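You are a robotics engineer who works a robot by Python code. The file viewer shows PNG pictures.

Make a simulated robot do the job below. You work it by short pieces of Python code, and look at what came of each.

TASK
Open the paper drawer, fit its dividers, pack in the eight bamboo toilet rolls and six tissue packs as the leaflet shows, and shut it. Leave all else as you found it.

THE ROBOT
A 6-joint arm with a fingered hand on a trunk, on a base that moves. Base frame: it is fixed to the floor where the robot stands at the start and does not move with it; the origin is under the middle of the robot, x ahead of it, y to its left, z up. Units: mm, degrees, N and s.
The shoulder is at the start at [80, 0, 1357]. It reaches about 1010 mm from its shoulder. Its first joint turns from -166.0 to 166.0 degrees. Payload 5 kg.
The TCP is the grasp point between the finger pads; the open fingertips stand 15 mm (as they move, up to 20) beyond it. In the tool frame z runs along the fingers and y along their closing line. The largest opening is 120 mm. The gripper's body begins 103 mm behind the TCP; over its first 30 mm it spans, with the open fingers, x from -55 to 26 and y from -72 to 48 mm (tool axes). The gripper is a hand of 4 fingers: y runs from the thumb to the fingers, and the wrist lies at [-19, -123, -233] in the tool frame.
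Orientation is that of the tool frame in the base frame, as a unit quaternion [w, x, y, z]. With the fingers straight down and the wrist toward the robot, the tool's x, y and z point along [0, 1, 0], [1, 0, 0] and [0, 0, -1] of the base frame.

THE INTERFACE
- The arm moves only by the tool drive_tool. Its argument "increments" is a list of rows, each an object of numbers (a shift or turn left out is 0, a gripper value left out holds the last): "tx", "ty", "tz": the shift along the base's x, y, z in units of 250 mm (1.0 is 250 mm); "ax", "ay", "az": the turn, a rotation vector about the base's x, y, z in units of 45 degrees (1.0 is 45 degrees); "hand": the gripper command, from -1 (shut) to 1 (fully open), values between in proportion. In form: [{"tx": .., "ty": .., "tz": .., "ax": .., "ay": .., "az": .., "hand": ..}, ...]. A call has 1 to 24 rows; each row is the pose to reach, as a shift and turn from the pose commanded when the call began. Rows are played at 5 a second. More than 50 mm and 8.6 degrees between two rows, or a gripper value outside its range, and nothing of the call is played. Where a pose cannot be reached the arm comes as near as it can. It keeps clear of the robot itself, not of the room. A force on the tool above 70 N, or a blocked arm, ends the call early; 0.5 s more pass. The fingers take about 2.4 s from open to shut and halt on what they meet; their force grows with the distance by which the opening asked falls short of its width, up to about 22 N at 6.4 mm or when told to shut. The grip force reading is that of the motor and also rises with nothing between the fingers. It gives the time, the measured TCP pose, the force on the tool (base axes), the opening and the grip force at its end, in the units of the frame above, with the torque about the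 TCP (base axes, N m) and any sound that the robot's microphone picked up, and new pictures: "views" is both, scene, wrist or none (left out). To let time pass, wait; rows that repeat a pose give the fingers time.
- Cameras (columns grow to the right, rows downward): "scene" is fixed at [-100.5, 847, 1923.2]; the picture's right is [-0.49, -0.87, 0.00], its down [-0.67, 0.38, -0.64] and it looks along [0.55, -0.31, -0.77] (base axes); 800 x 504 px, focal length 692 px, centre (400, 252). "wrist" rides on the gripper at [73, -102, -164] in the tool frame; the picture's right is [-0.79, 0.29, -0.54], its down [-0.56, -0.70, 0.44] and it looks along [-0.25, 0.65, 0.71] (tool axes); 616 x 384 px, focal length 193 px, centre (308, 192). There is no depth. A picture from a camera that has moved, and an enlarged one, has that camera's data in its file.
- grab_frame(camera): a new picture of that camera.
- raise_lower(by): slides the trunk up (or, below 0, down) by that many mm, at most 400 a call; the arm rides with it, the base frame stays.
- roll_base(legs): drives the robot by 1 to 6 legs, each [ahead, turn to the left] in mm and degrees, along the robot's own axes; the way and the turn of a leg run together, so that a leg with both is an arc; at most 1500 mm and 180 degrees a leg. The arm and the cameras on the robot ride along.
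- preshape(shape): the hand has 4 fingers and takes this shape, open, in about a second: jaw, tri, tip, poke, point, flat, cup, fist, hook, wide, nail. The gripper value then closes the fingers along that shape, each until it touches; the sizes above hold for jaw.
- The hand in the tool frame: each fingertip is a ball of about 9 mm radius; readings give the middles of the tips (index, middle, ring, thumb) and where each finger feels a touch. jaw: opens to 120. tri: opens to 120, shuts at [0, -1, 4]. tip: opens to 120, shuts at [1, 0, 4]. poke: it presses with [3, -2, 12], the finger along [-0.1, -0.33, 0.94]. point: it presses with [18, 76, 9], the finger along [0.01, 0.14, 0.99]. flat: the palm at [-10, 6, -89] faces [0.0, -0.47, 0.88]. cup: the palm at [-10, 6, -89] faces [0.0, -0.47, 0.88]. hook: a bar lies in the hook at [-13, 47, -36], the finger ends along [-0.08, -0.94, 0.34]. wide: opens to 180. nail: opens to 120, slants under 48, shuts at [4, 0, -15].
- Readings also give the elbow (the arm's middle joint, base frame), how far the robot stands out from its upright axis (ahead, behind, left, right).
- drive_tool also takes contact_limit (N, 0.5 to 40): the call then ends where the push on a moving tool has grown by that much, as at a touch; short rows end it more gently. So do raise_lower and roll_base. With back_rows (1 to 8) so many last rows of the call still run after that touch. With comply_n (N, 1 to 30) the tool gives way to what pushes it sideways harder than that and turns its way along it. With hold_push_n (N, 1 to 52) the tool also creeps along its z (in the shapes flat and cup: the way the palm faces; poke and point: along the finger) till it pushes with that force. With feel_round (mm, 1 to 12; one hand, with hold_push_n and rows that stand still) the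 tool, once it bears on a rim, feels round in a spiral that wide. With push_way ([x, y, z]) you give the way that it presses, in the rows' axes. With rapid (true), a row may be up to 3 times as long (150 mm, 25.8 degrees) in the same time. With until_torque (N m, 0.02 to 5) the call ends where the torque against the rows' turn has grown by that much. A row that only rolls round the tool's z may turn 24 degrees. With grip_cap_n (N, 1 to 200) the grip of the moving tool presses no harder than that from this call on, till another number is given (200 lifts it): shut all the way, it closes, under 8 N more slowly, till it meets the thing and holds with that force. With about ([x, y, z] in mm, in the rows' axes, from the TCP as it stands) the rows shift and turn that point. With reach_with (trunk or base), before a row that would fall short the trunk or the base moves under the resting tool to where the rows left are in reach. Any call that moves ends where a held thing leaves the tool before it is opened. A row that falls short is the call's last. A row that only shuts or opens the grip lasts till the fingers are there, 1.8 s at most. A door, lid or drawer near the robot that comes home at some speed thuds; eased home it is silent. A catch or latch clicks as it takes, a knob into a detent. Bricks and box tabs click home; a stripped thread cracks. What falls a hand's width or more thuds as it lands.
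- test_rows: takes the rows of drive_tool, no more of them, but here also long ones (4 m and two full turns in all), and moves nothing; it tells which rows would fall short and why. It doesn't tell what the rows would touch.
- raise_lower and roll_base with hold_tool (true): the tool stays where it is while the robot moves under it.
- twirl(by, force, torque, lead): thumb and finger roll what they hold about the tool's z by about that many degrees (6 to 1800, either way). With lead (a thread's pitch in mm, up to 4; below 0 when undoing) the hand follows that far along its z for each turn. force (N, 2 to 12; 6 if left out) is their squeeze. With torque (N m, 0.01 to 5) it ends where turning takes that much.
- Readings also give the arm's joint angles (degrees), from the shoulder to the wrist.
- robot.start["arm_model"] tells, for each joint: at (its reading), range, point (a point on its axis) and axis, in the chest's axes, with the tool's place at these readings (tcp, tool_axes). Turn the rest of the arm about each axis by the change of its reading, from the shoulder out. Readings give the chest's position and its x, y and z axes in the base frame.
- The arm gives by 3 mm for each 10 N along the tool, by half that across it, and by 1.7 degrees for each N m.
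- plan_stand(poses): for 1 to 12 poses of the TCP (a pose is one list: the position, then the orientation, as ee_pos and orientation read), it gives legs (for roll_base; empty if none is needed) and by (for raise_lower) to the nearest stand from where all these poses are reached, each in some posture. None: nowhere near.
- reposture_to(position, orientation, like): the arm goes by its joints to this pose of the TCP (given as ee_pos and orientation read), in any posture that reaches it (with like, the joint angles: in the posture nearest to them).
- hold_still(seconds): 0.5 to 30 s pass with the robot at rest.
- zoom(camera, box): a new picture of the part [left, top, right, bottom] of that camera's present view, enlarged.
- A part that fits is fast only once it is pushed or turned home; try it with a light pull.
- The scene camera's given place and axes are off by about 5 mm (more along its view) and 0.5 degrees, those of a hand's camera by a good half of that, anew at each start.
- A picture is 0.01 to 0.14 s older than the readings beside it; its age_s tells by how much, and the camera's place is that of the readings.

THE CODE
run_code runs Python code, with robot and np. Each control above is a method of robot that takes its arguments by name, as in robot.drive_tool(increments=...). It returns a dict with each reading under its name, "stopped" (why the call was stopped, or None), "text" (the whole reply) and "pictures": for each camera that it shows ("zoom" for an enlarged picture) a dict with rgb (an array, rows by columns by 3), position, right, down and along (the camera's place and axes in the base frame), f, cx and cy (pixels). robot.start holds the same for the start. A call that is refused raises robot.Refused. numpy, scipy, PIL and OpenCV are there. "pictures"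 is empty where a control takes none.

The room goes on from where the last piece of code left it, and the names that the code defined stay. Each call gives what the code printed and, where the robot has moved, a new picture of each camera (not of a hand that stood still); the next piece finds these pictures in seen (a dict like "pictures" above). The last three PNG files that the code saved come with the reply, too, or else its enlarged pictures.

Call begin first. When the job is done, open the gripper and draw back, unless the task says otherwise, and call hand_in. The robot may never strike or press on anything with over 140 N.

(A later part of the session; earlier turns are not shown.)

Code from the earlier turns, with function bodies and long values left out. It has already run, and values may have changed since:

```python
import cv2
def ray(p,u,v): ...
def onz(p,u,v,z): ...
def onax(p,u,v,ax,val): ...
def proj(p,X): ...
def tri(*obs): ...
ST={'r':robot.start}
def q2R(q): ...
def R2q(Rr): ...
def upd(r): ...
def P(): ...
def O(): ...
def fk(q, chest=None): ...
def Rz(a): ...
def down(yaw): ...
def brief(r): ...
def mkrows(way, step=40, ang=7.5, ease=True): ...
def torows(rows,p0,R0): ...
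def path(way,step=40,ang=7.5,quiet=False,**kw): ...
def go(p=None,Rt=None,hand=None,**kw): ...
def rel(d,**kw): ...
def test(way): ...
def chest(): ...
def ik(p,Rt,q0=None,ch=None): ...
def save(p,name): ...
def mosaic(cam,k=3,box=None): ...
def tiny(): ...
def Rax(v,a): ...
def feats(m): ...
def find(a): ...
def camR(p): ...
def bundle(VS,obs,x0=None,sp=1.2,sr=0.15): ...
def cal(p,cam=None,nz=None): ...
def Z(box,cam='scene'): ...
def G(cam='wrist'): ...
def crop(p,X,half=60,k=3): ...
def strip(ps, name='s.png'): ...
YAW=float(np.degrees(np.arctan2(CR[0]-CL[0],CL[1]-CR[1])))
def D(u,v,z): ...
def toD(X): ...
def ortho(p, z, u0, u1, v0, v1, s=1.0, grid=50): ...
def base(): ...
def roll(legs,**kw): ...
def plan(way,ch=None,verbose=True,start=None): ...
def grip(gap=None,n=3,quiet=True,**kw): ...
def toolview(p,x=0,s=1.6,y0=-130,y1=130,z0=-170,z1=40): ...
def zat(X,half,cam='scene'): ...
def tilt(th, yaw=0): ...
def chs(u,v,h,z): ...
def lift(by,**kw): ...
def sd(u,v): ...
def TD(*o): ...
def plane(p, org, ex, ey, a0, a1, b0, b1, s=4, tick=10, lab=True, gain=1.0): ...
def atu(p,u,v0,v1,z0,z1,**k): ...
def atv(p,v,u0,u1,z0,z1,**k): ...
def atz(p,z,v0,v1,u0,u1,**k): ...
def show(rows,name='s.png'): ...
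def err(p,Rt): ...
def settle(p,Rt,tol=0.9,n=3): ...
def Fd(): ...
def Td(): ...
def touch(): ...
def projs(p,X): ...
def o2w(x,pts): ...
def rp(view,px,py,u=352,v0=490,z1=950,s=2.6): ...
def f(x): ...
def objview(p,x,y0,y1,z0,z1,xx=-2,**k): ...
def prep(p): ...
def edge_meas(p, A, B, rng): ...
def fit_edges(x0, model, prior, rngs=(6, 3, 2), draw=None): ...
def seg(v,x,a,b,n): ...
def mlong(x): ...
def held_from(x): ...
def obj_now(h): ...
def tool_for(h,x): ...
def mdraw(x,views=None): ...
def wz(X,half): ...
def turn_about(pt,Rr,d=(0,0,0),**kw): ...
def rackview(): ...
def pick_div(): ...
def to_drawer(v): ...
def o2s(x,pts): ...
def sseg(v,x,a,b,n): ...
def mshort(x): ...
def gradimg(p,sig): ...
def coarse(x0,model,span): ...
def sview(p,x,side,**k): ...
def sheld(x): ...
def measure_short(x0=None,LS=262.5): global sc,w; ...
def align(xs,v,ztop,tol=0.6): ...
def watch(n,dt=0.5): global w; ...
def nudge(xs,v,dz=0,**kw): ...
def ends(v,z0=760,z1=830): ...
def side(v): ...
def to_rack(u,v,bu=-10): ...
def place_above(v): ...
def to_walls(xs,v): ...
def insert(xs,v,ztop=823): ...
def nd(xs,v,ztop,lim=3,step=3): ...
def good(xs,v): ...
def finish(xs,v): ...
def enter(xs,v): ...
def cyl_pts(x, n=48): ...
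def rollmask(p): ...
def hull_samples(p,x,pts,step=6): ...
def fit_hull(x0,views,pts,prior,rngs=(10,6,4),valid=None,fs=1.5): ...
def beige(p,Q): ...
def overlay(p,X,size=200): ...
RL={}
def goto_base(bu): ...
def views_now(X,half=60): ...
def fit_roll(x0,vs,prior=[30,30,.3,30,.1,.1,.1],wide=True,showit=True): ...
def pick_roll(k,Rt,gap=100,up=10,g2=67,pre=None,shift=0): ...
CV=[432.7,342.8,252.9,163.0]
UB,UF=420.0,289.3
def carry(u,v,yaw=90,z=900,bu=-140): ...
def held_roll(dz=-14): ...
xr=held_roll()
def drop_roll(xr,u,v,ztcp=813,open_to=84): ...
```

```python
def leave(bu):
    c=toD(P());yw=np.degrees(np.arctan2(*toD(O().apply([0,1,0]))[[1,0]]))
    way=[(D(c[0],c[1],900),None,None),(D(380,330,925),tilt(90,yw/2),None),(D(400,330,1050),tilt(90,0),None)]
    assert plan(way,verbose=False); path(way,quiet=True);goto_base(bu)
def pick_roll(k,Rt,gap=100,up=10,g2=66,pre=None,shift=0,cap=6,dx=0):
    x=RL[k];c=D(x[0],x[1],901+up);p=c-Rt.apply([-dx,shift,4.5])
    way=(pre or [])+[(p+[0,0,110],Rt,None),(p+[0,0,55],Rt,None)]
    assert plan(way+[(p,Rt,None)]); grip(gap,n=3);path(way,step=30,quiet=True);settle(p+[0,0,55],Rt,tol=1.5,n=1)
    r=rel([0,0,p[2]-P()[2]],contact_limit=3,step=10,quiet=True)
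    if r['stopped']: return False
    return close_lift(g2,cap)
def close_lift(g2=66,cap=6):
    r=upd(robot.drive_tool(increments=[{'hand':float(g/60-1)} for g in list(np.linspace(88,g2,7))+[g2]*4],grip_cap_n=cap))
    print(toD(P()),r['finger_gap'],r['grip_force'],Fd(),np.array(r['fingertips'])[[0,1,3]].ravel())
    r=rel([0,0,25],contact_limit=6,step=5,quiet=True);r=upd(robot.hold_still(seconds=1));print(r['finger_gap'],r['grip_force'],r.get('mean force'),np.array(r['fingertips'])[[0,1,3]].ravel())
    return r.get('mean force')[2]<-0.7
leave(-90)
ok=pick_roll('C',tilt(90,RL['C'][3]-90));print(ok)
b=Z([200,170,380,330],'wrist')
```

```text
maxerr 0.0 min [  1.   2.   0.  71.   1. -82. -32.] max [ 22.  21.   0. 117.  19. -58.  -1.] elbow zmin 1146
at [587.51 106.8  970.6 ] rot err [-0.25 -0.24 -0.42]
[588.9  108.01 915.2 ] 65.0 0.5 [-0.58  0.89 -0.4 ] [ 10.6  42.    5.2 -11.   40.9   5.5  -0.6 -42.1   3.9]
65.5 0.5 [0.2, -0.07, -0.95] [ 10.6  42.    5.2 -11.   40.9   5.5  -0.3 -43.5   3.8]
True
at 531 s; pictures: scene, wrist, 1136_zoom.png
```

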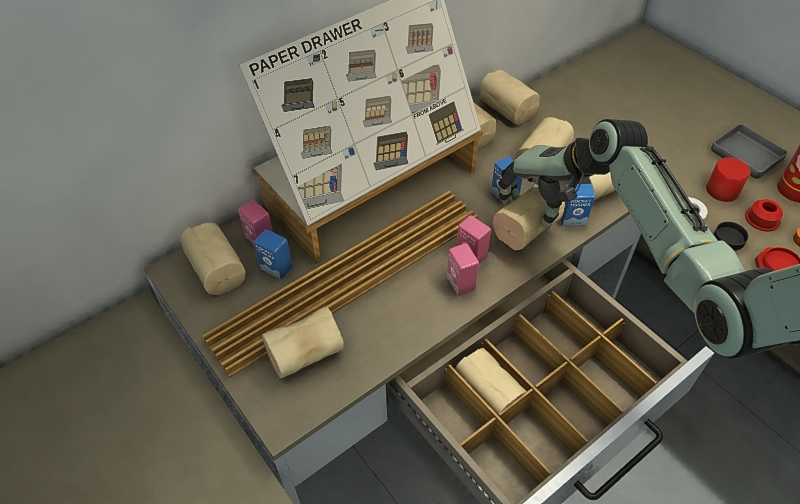

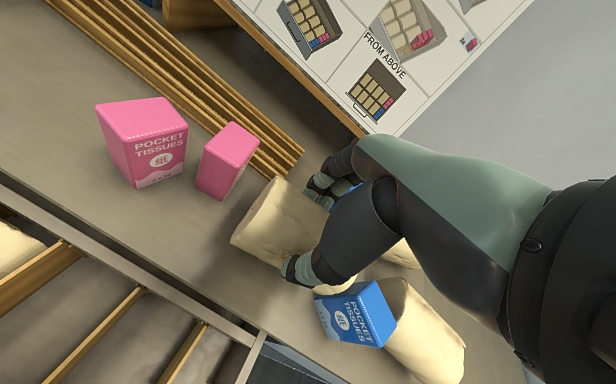

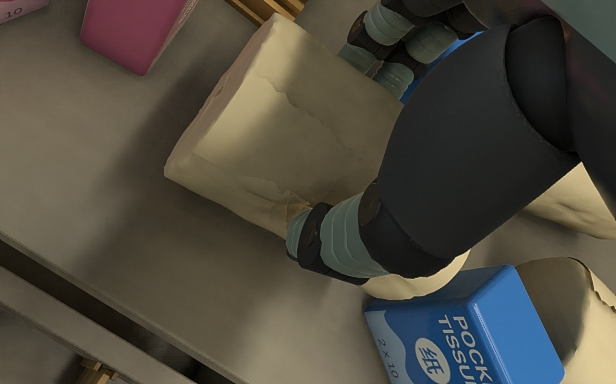

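```python
def slipcheck(t=3):
    a=Z([200,170,330,290],'wrist');upd(robot.hold_still(seconds=t));b=Z([200,170,330,290],'wrist')
    d=np.abs(cv2.GaussianBlur(a['rgb'].astype(np.float32),(0,0),1.5)-cv2.GaussianBlur(b['rgb'].astype(np.float32),(0,0),1.5)).max(2)
    return int((d>20).sum())
s_=slipcheck();print(s_)
if s_<500:
    carry(UB,CV[2]);xr=held_roll()
```

```text
977
at 534 s; pictures: scene, wrist, 1138_zoom.png, 1140_zoom.png
```

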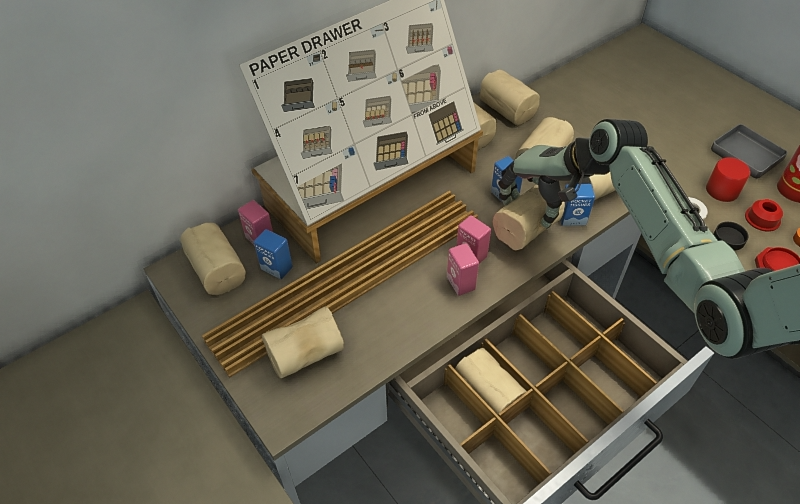

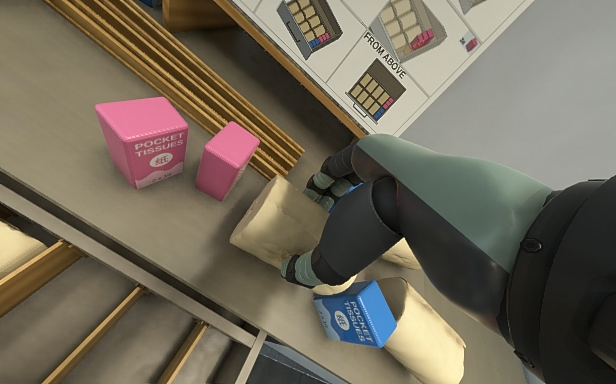

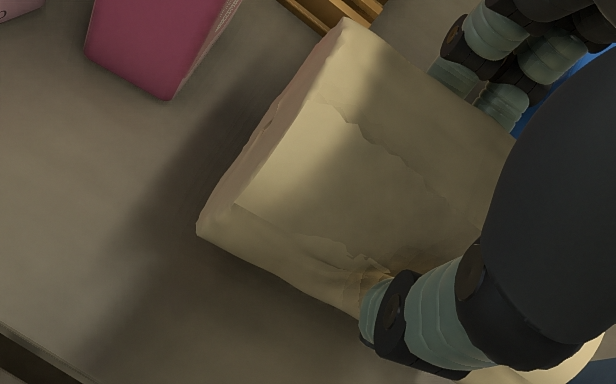

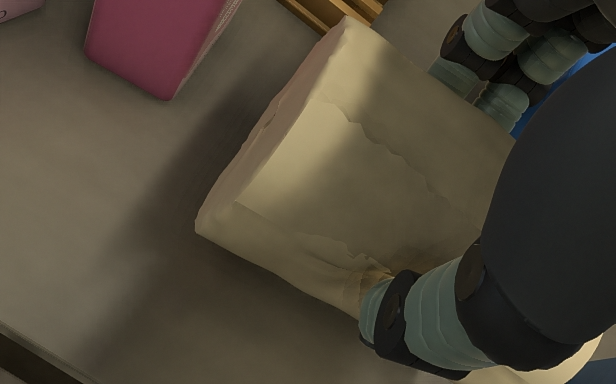

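```python
r=grip(61.5,n=5);print(r['finger_gap'],r['grip_force'])
upd(robot.hold_still(seconds=1));s_=slipcheck();print(s_,ST['r']['finger_gap'])
if s_<1200:
    carry(UB,CV[2]);xr=held_roll()
```

```text
61.4 1.1
8316 61.3
at 540 s; pictures: scene, wrist, 1144_zoom.png, 1146_zoom.png
```

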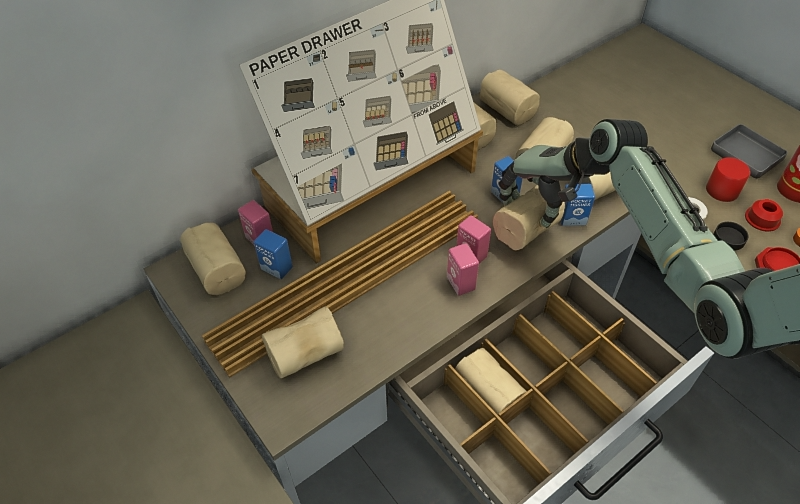

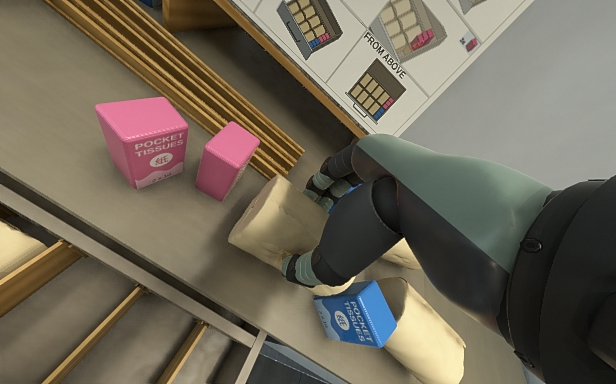

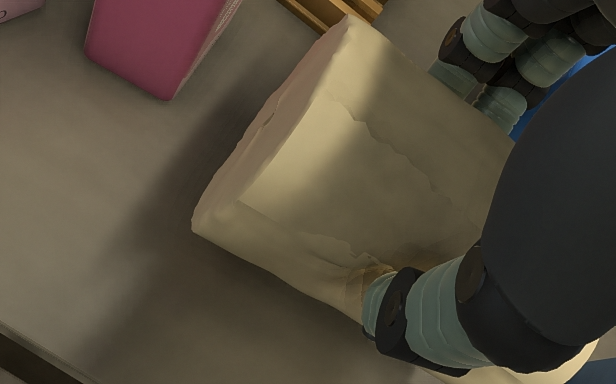

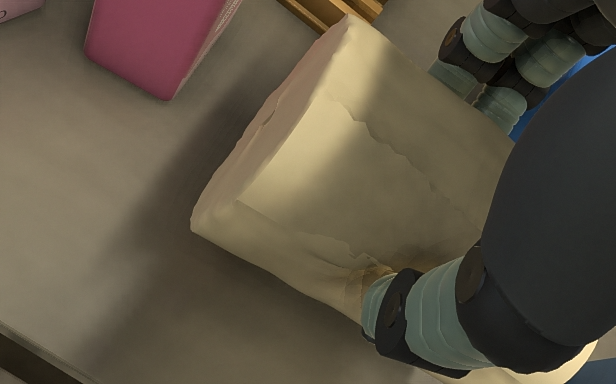

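```python
carry(UB,CV[2]);xr=held_roll()
```

```text
maxerr 0.0 min [ -7.   1.   0.  82.  -4. -80. -28.] max [ 22.  22.   0. 116.  17. -70.   6.] elbow zmin 1144
gap 61.4 [-0.24 -0.27 -0.7 ]
maxerr 0.0 min [  -3.   -5.    0.   68.    4.  -97. -104.] max [ 16.  21.   0. 115.  37. -73.  -6.] elbow zmin 1143
gap 61.4 [-0.12, -0.1, -0.96] [418.75 252.93 901.2 ]
roll [417.3  249.19 884.03   0.07  41.31  42.3   58.54   6.04] 1.35
at 551 s; pictures: scene, wrist, r.png
```

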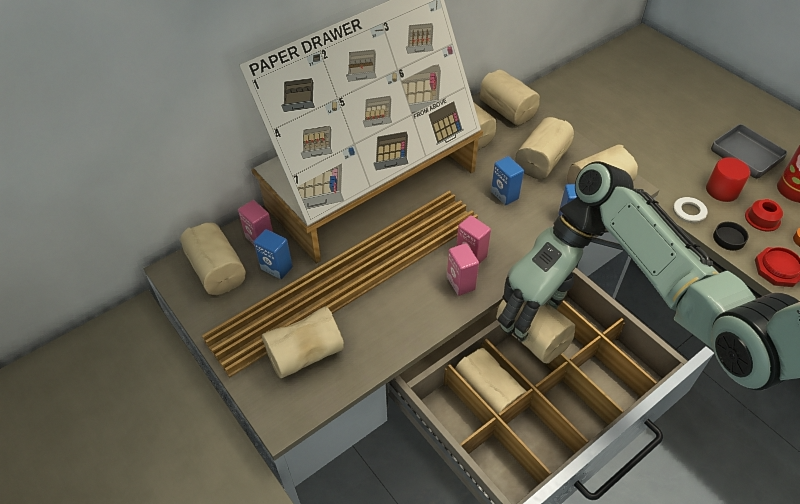

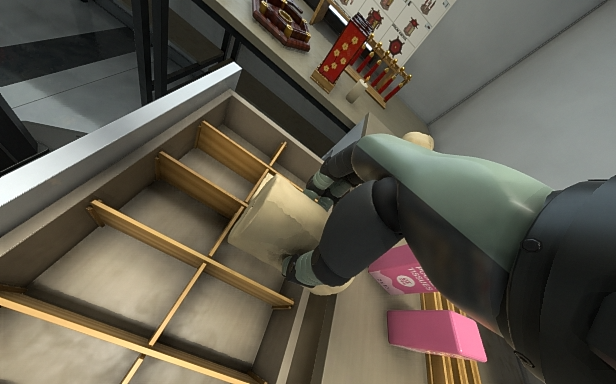

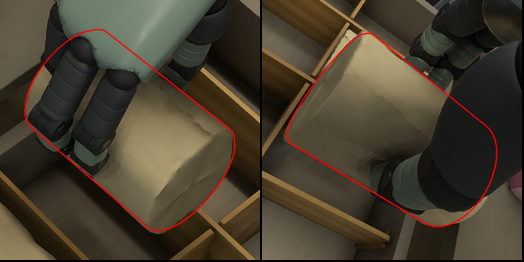

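```python
if drop_roll(xr,UB-0.5,CV[2],ztcp=814):
    a=zat(D(UB,CV[2],790),55)
    leave(-50)
    ok=pick_roll('A',tilt(90,RL['A'][3]-90),g2=55,gap=92);print(ok)
    show([[a['rgb'],Z([200,170,380,330],'wrist')['rgb']]])
```

```text
[418.1  256.76 813.9 ] [0.0, 0.18, -1.39] 61.4
clock:558.9 | ee_pos:[376.1, 315.1, 813.8] | wrist_force:[0.1, -0.3, 0.0] | ft_torque:[-0.01, 0.0, -0.01] | finger_gap:83.9 | grip_force:0.0 | joint angles:[16.3, 20.4, 0.0, 52.8, 37.8, -81.2, -116.5] | elbow:[80.3, 232.5, 1184.3] | STOP: None
    ['mean force: [0.04, 0.18, -0.2]', "joints allow a turn about the tool's z of: [250.0, -50.0]"]
maxerr 0.0 min [-35.   3.   0.  52. -29. -84.  14.] max [-14.  32.   0. 117.  -9. -59.  54.] elbow zmin 1146
at [628.39 598.51 971.2 ] rot err [0.09 0.07 0.17]
[628.06 599.67 915.9 ] 55.4 1.7 [0.01 0.1  0.5 ] [  9.7  35.5   5.1 -11.2  34.9   5.3  -0.4 -38.2   3.3]
55.2 0.9 [0.05, 0.21, -1.23] [  9.7  35.5   5.1 -11.2  34.9   5.3  -0.2 -39.7   4.5]
True
at 580 s; pictures: scene, wrist, s.png
```

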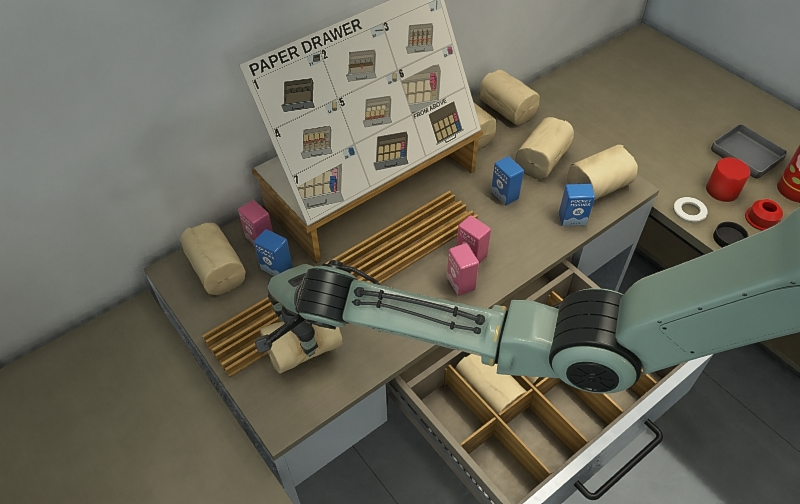

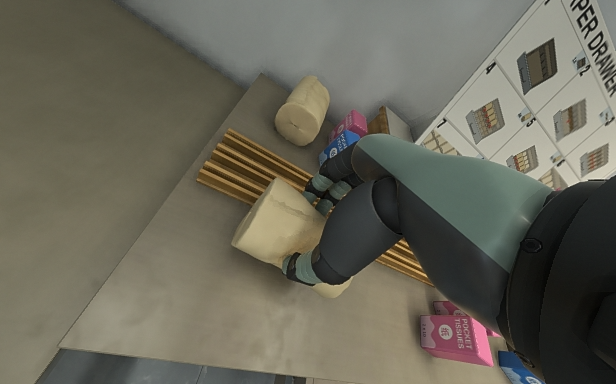

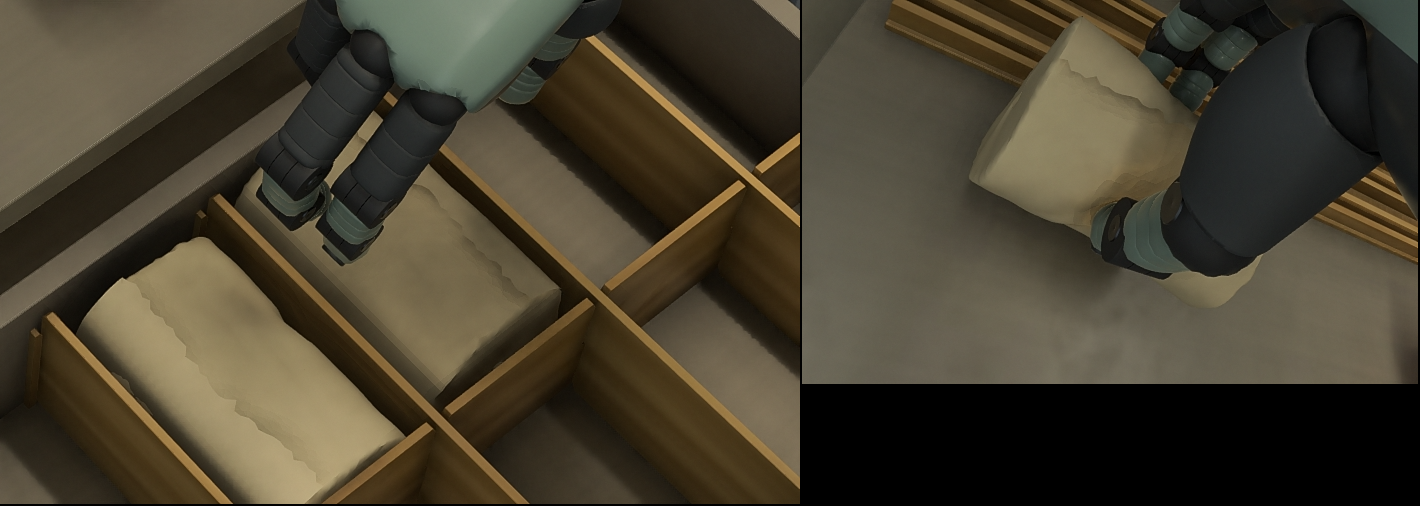

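```python
c=toD(P());go(D(c[0],c[1],1000),step=20,quiet=True)
go(D(560,560,1030),tilt(90,0),step=20,quiet=True)
a=zat(D(UB,270,790),60);save(a,'a.png')
carry(UB,CV[0]);xr=held_roll()
```

```text
maxerr 0.0 min [-33.  -5.   0.  94. -20. -81.   7.] max [ -8.  18.   0. 122.  -5. -80.  32.] elbow zmin 1142
gap 54.7 [ 0.14 -0.42 -1.4 ]
maxerr 0.0 min [ -5.  -6.   0.  71.   3. -86. -87.] max [  6.  18.   0. 119.  37. -73.  -6.] elbow zmin 1142
gap 53.7 [-0.01, 0.01, 0.25] [419.13 433.41 899.2 ]
roll [424.38 446.11 867.75   1.04  48.49  41.68  62.26  -2.84] 0.79
at 597 s; pictures: scene, wrist, a.png, r.png
```

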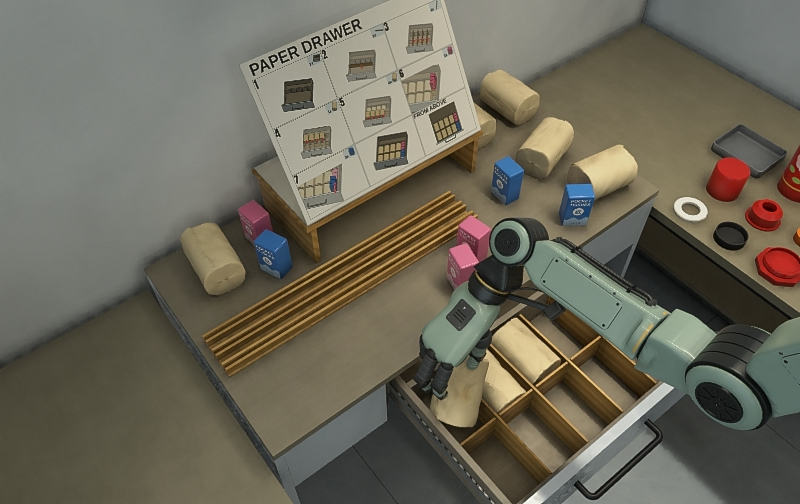

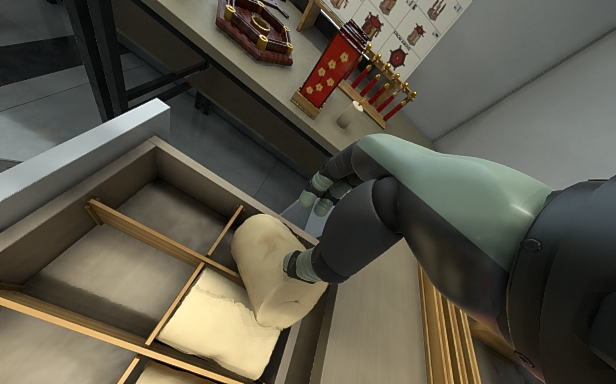

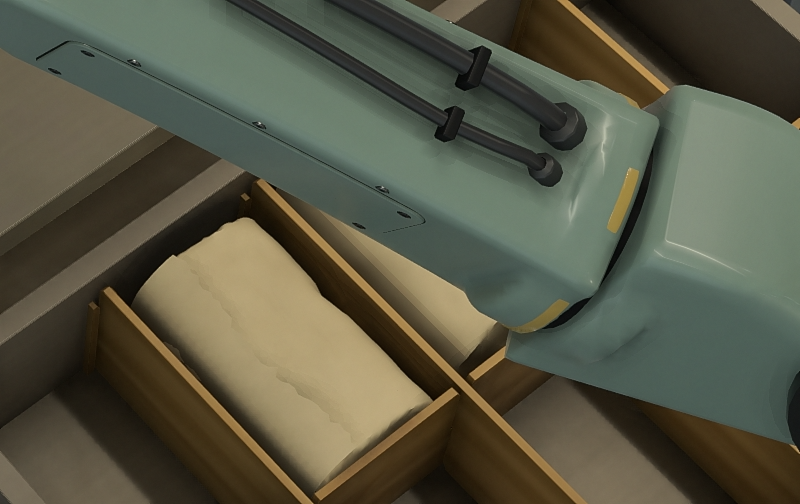

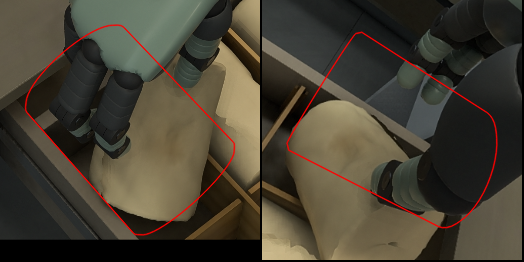

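```python
go(D(400,400,960),tilt(90,60),quiet=True)
v1=cal(mosaic('wrist',3,[100,130,400,380]))
go(D(380,260,940),tilt(90,10),quiet=True)
v2=cal(mosaic('wrist',3,[50,100,350,350]));v0=zat(D(420,410,800),60)
x=np.array([425,412,812,-50,40,40,58.5,-20.])
for it in range(5): x,e=fit_hull(x,[v0,v1,v2],cyl_pts,[30,30,30,30,.03,.03,.03,30],rngs=(40,20) if it<3 else (12,8),valid=beige,fs=6 if it<3 else 2)
print(x,e);show([[overlay(p,cyl_pts(x),400) for p in (v0,v1,v2)]],'r.png')
```

```text
[426.58 413.47 819.56 -57.63  41.64  42.52  58.09 -39.99] 1.3961540066095888
at 601 s; pictures: scene, wrist, r.png
```

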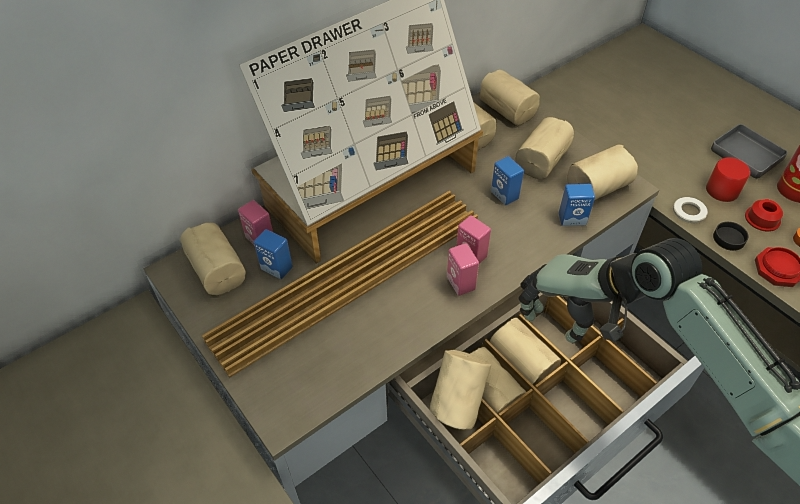

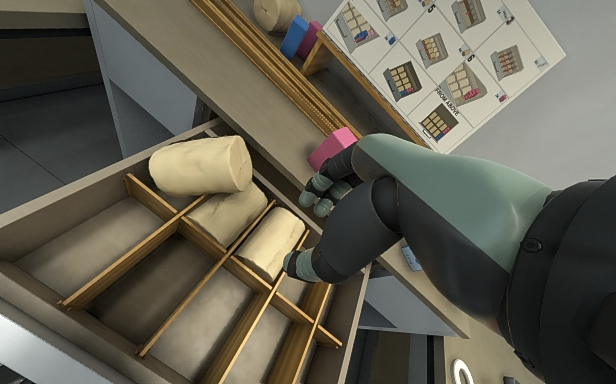

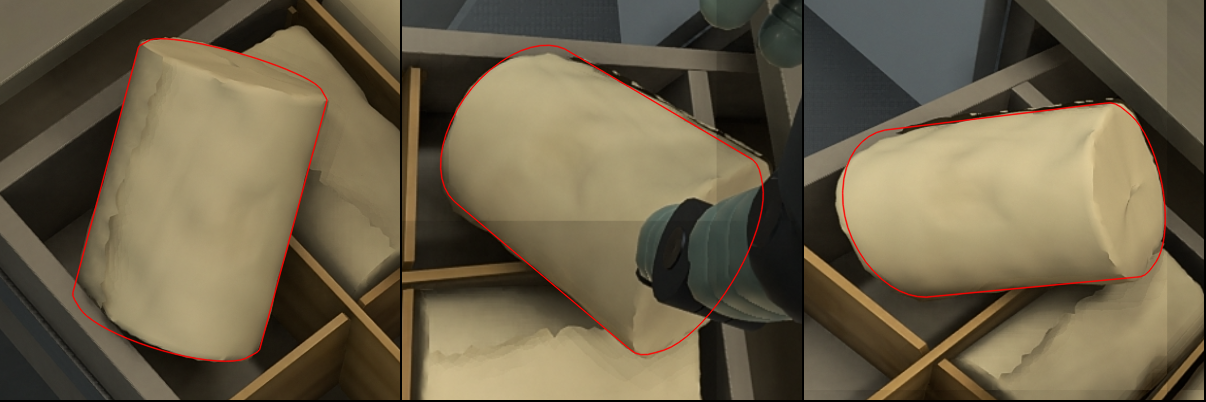

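```python
ax=Rz(YAW+x[3])*Rax([0,1,0],x[7]);axis=ax.apply([1,0,0])
R0_=tilt(90,x[3]+90);yy=R0_.apply([0,1,0])
Rt=Rax(yy,-30)*R0_
print(toD(axis),toD(Rt.apply([1,0,0])),toD(Rt.apply([0,0,1])))
c=D(*x[:3])+[0,0,3];p=c-Rt.apply([0,0,4.5]);zt_=Rt.apply([0,0,1])
way=[(p-110*zt_+D(-10,0,0),Rt,None),(p-60*zt_,Rt,None)]
print(plan(way+[(p,Rt,None)]))
for nm,pt in dict(cam=[73,-102,-164],pipm=[-11,70,-45],dipm=[-11,62,-10],dipi=[11,58,-12],tipi=[11,55,5],thumb=[0,-55,4]).items(): print(nm,toD(p+Rt.apply(pt)))
```

```text
[ 0.41 -0.65  0.64] [-0.46  0.73 -0.5 ] [ 0.27 -0.42 -0.87]
maxerr 0.0 min [-36.  -9.   0.  77. -32. -62. -15.] max [ -3.   1.   0. 109.   2. -40.   2.] elbow zmin 1142
True
cam [261.47 483.4  931.99]
pipm [477.55 463.81 870.93]
dipm [480.16 444.74 840.62]
dipi [466.05 459.54 831.35]
tipi [468.06 450.75 816.63]
thumb [379.99 384.23 822.99]
at 601 s; pictures: none, as the robot has not moved
```

```python
grip(94,n=4)
path([(D(380,350,960),tilt(90,25),None)]+way,quiet=True,step=25);settle(p-60*zt_,Rt,tol=1.5,n=1)
r=go(p,Rt,contact_limit=3,step=10)
if not r['stopped']:
    print(close_lift(55,6))
b=Z([200,170,380,330],'wrist');a=zat(P(),55);show([[a['rgb'][::2,::2],b['rgb']]])
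```

```text
at [408.96 439.16 879.9 ] rot err [-0.1  -0.2   0.49]
clock:609.4 | ee_pos:[359.1, 474.3, 827.8] | wrist_force:[-0.3, 1.1, 1.2] | ft_torque:[0.03, -0.11, 0.1] | finger_gap:97.4 | grip_force:0.0 | joint angles:[-26.7, 0.6, 0.0, 77.9, -31.5, -39.8, 1.4] | elbow:[-63.7, 280.0, 1145.9] | STOP: stopped in row 7: the force on the tool changed by as much as was asked; the commanded pose now lies on the row's line, as far along as the tool got
    ["joints allow a turn about the tool's z of: [80.0, -120.0]", "stopped in row 7: the force on the tool changed by as much as was asked; the commanded pose now lies on the row's line, as far along as the tool got"]
at 610 s; pictures: scene, wrist, s.png
```

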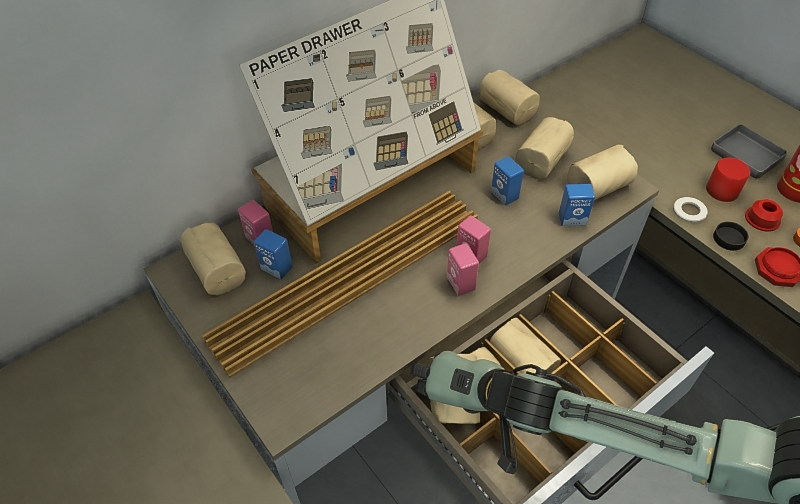

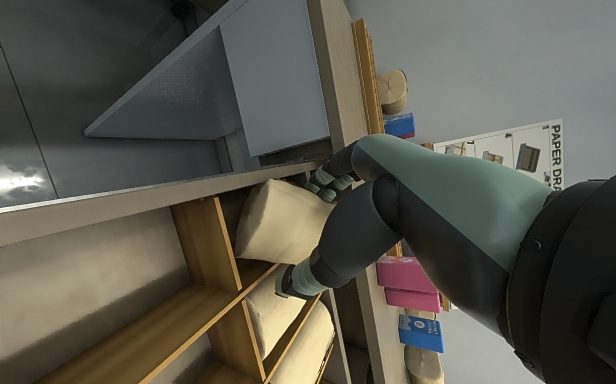

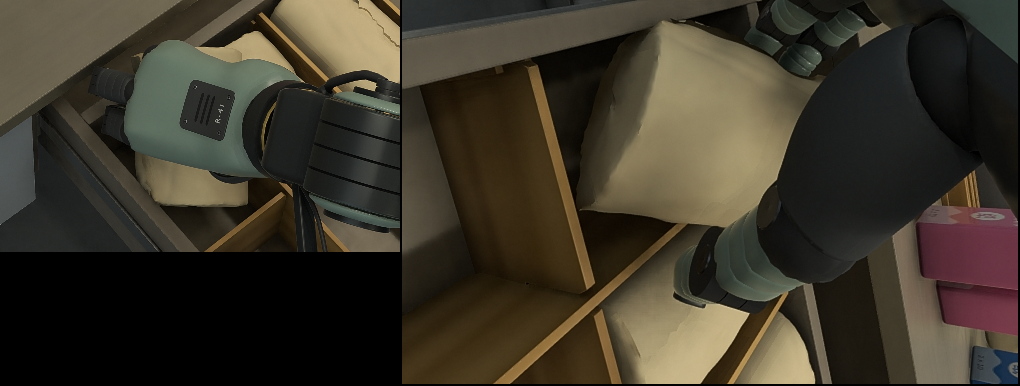

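```python
print(toD(P()),toD(p),ST['r']['fingertips'])
print(close_lift(55,6))
b=Z([200,170,380,330],'wrist');a=zat(P(),55);show([[a['rgb'][::2,::2],b['rgb']]])
```

```text
[424.55 416.74 827.8 ] [425.37 415.37 826.46] [[12.0, 56.4, 4.7], [-11.2, 56.2, 4.7], [-32.9, -7.9, -65.4], [-0.2, -57.1, 3.9]]
[424.66 416.82 827.5 ] 57.4 6.0 [0.62 2.13 1.  ] [ 11.4  37.4   5.1 -10.3  42.7   5.3   0.1 -36.6   2.6]
56.0 4.9 [-0.19, -0.11, -1.37] [ 12.   35.7   4.6 -10.8  40.6   4.7   1.1 -37.6   3.4]
True
at 617 s; pictures: scene, wrist, s.png
```

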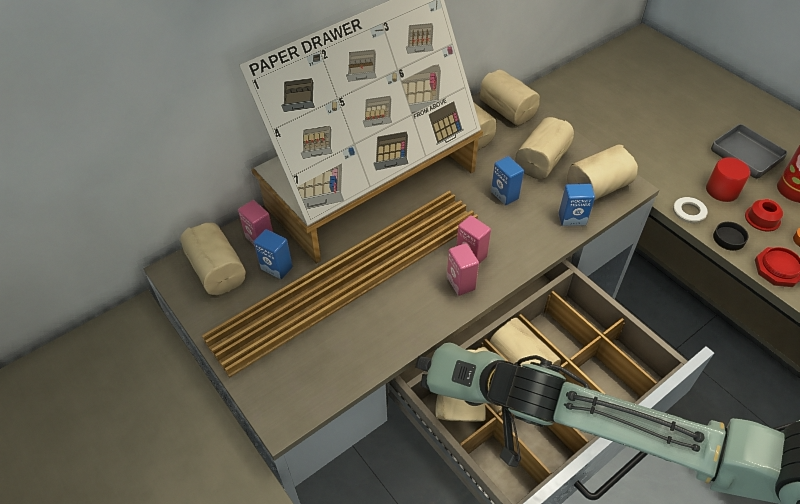

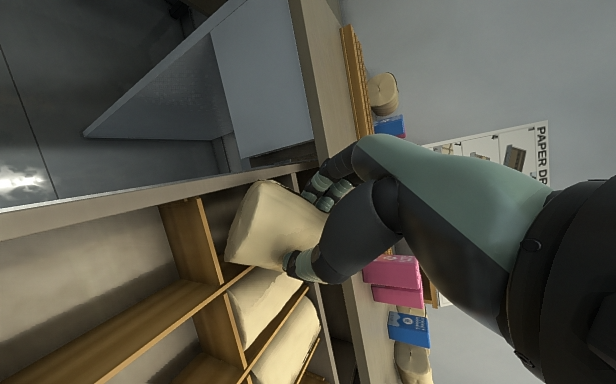

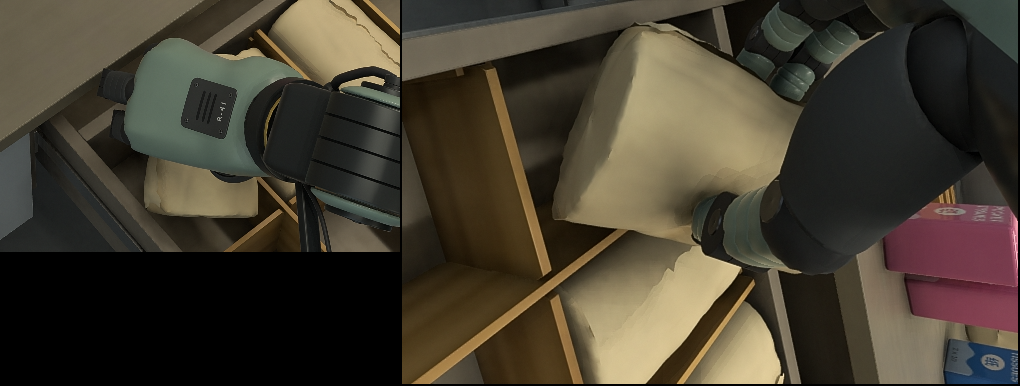

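```python
Rl=Rz(YAW)*ax.inv()*Rt
way=[(P()+D(-10,0,40),Rt,None),(D(400,420,895),Rz(20)*Rax(yy,15)*Rt,None),(D(412,430,885),Rl,None)]
assert plan(way);path(way,step=15,ang=5,quiet=True);r=upd(robot.hold_still(seconds=0.5));print(r.get('mean force'),r['finger_gap'])
xr=held_roll(-8)
```

```text
maxerr 0.0 min [-27.  -4.   0.  58. -27. -89. -85.] max [ -4.  24.   0.  96.  38. -50.  -5.] elbow zmin 1143
[0.16, 0.26, -1.31] 55.3
roll [405.89 423.34 877.61   9.1   38.99  42.14  69.46   3.06] 1.89
at 624 s; pictures: scene, wrist, r.png
```

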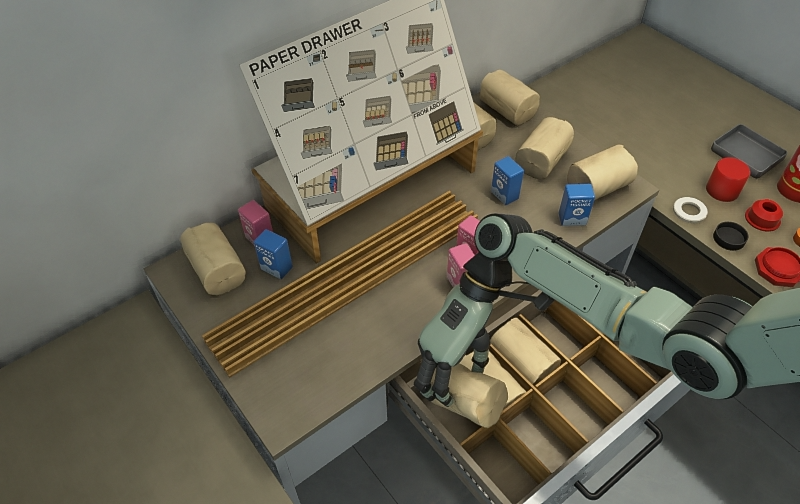

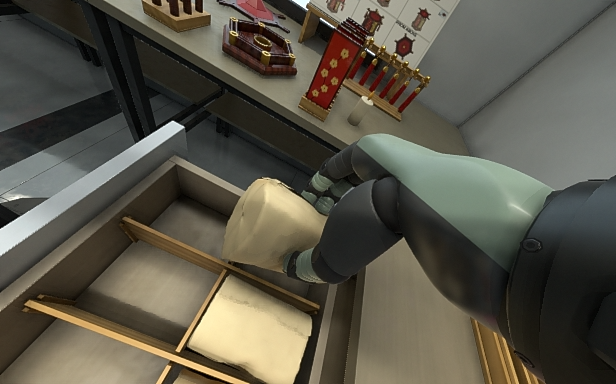

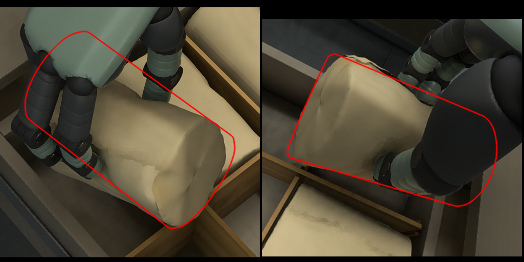

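```python
def fit_roll6(x0,vs,starts=((0,0,0,0,0),),size=380,dims=(40.5,41.5,59)):
    full=lambda y: np.r_[y[:4],dims,y[4]]
    pts=lambda y: cyl_pts(full(y));best=None
    for s0 in starts:
        y=np.array(x0,float)+s0
        for it in range(4): y,e=fit_hull(y,vs,pts,[30,30,30,30,30],rngs=(40,20) if it<3 else (10,6),valid=beige,fs=6 if it<3 else 2)
        if best is None or e<best[0]: best=(e,y)
    x=full(best[1]);print('roll',x,round(best[0],2));show([[overlay(p,cyl_pts(x),size) for p in vs]],'r.png');return x
vs=[zat(P()-[0,0,15],55),Z([190,150,400,330],'wrist')]
xr=fit_roll6([398,425,878,14,5],vs,size=500)
```

```text
roll [399.53 426.8  867.61  14.52  40.5   41.5   59.    18.34] 1.44
at 624 s; pictures: r.png
```

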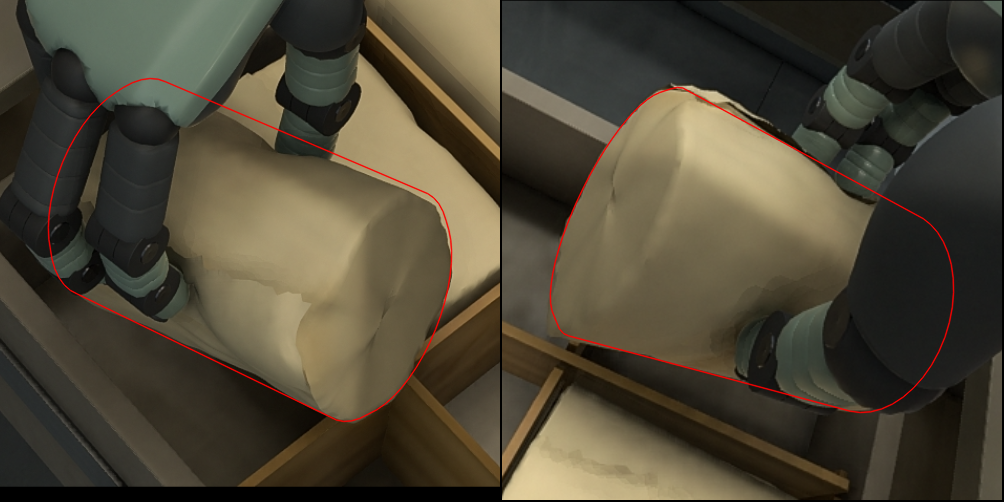

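```python
def square_roll(xr,u,v,z):
    Rr=Rz(YAW)*(Rz(xr[3])*Rax([0,1,0],xr[7])).inv()*Rz(-YAW)
    turn_about(D(*xr[:3]),Rr,D(u-xr[0],v-xr[1],z-xr[2]),step=10,ang=4,quiet=True);upd(robot.hold_still(seconds=0.5))
    vs=[zat(P()-[0,0,15],55),Z([190,150,400,330],'wrist')]
    return fit_roll6([u,v,z,0,0],vs)
xr=square_roll(xr,UB,CV[0],862);print(toD(P()))
```

```text
roll [419.07 433.4  863.24   0.54  40.5   41.5   59.     1.47] 1.46
[425.57 433.27 881.3 ]
at 627 s; pictures: scene, wrist, r.png
```

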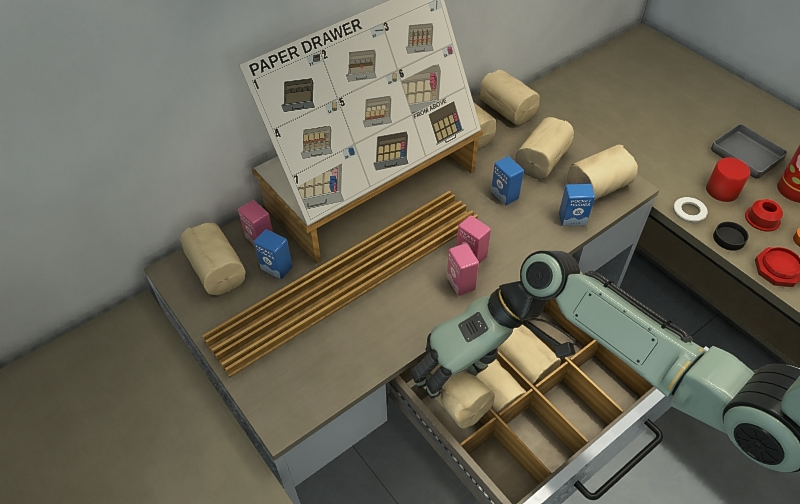

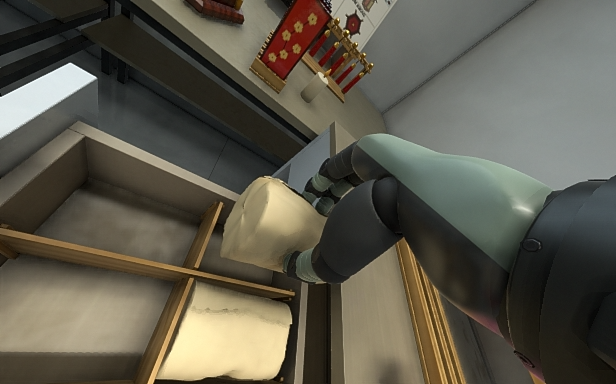

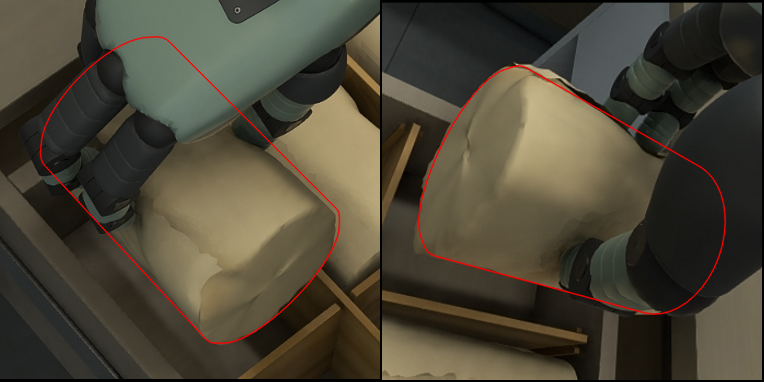

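```python
r=rel(D(0.5,-0.5,824-P()[2]),contact_limit=2.5,step=5,quiet=True);r2=upd(robot.hold_still(seconds=0.5));print(toD(P()),r2.get('mean force'),Td(),r2['finger_gap'])
show([[zat(P()-[0,0,15],50)['rgb'][:,100:700],Z([190,150,400,330],'wrist')['rgb']]])
```

```text
[426.54 431.61 823.9 ] [-0.07, 0.12, -1.23] [ 0.02 -0.01  0.  ] 55.2
at 631 s; pictures: scene, wrist, s.png
```

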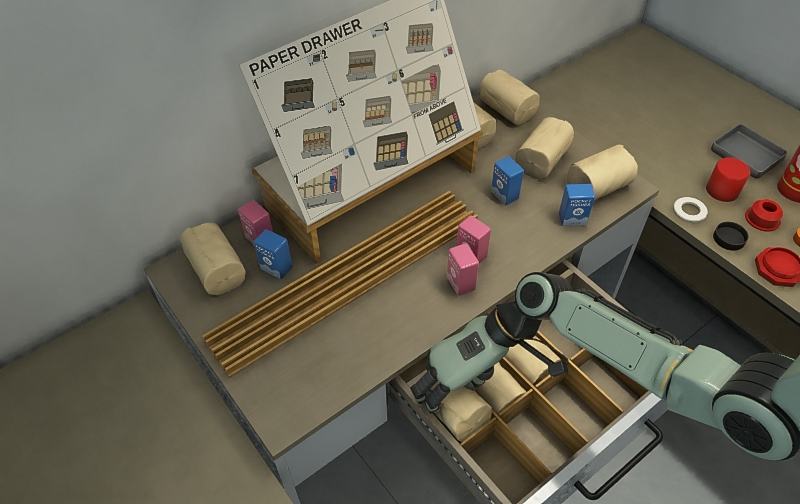

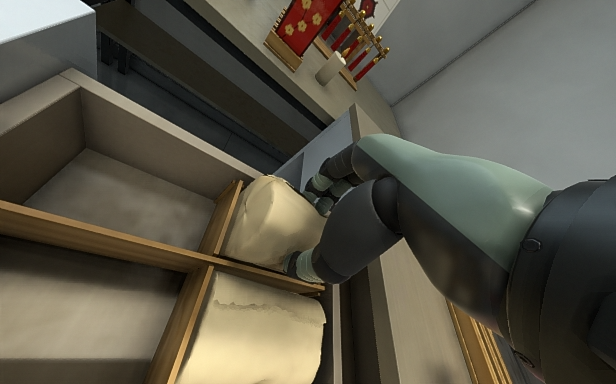

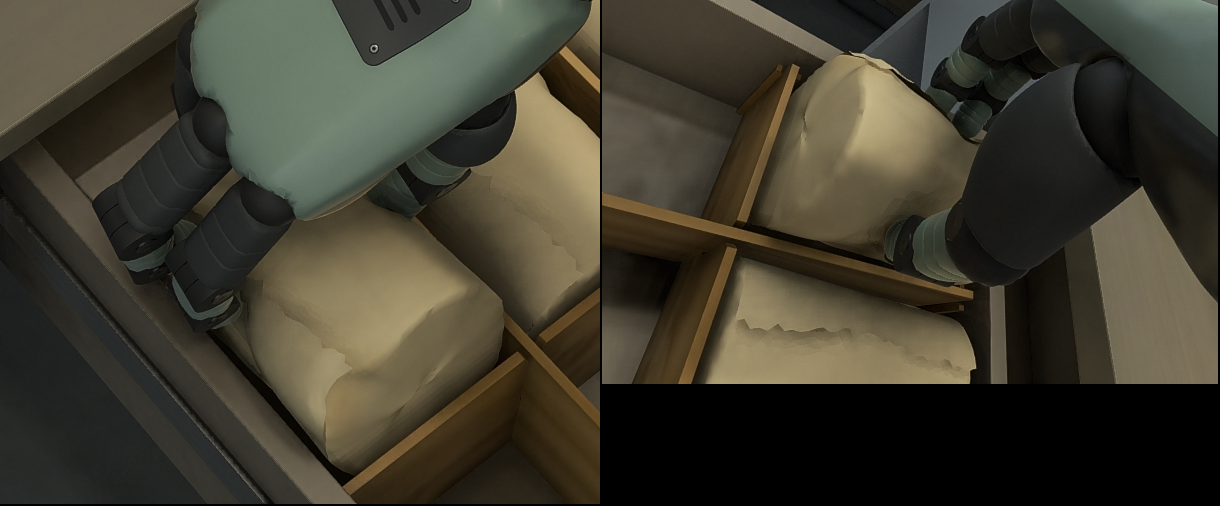

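```python
def release(open_to=84):
    r=upd(robot.drive_tool(increments=[{'hand':float(g/60-1)} for g in list(np.linspace(66,open_to,6))+[open_to]*3]))
    r=rel([0,0,60],step=10,quiet=True)
release()
leave(-140)
go(D(520,100,1040),tilt(90,-10),quiet=True)
a=zat(D(UB,340,790),62);save(a,'a.png')
```

```text
at 641 s; pictures: scene, wrist, a.png
```

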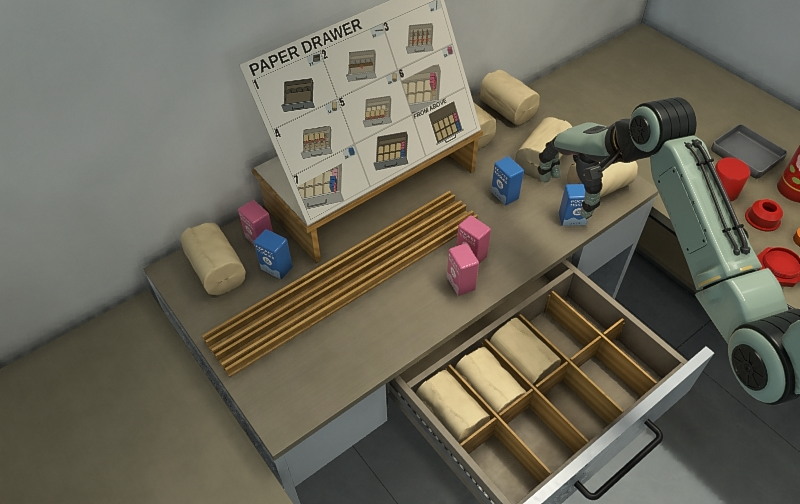

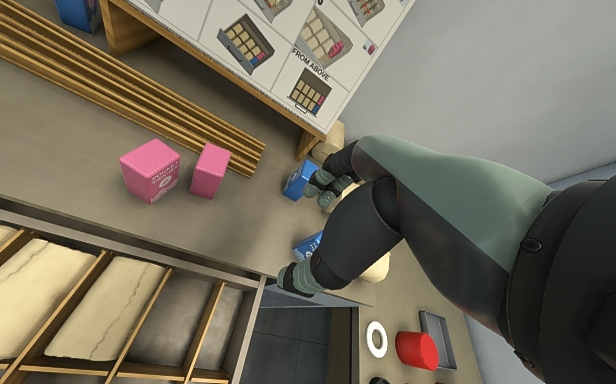

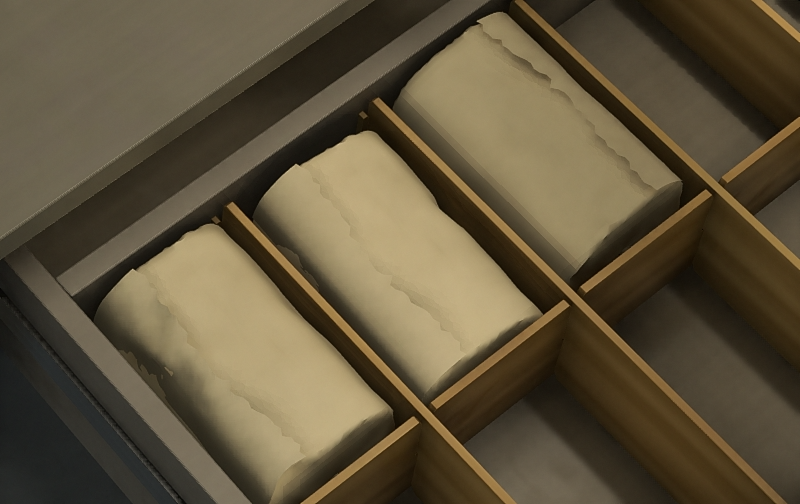

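```python
goto_base(-30)
ok=pick_roll('D',tilt(90,RL['D'][3]-90),up=4,g2=58.5,gap=98);print(ok)
b=Z([200,170,380,330],'wrist');save(b,'b.png')
```

```text
maxerr 0.0 min [ 26.  18.   0.  57.  10. -76. -42.] max [ 43.  28.   0.  93.  24. -56. -16.] elbow zmin 1176
at [ 589.77 -112.68  964.6 ] rot err [-0.16  0.02  0.06]
[ 591.38 -112.72  910.7 ] 59.0 1.4 [ 0.24  0.27 -0.9 ] [ 12.6  37.8   4.6 -11.9  37.7   4.9  -0.1 -41.    3.1]
58.4 1.6 [-0.14, 0.37, -1.13] [ 10.5  37.7   5.6 -12.7  38.1   5.3  -0.2 -40.3   4.3]
True
at 656 s; pictures: scene, wrist, b.png
```

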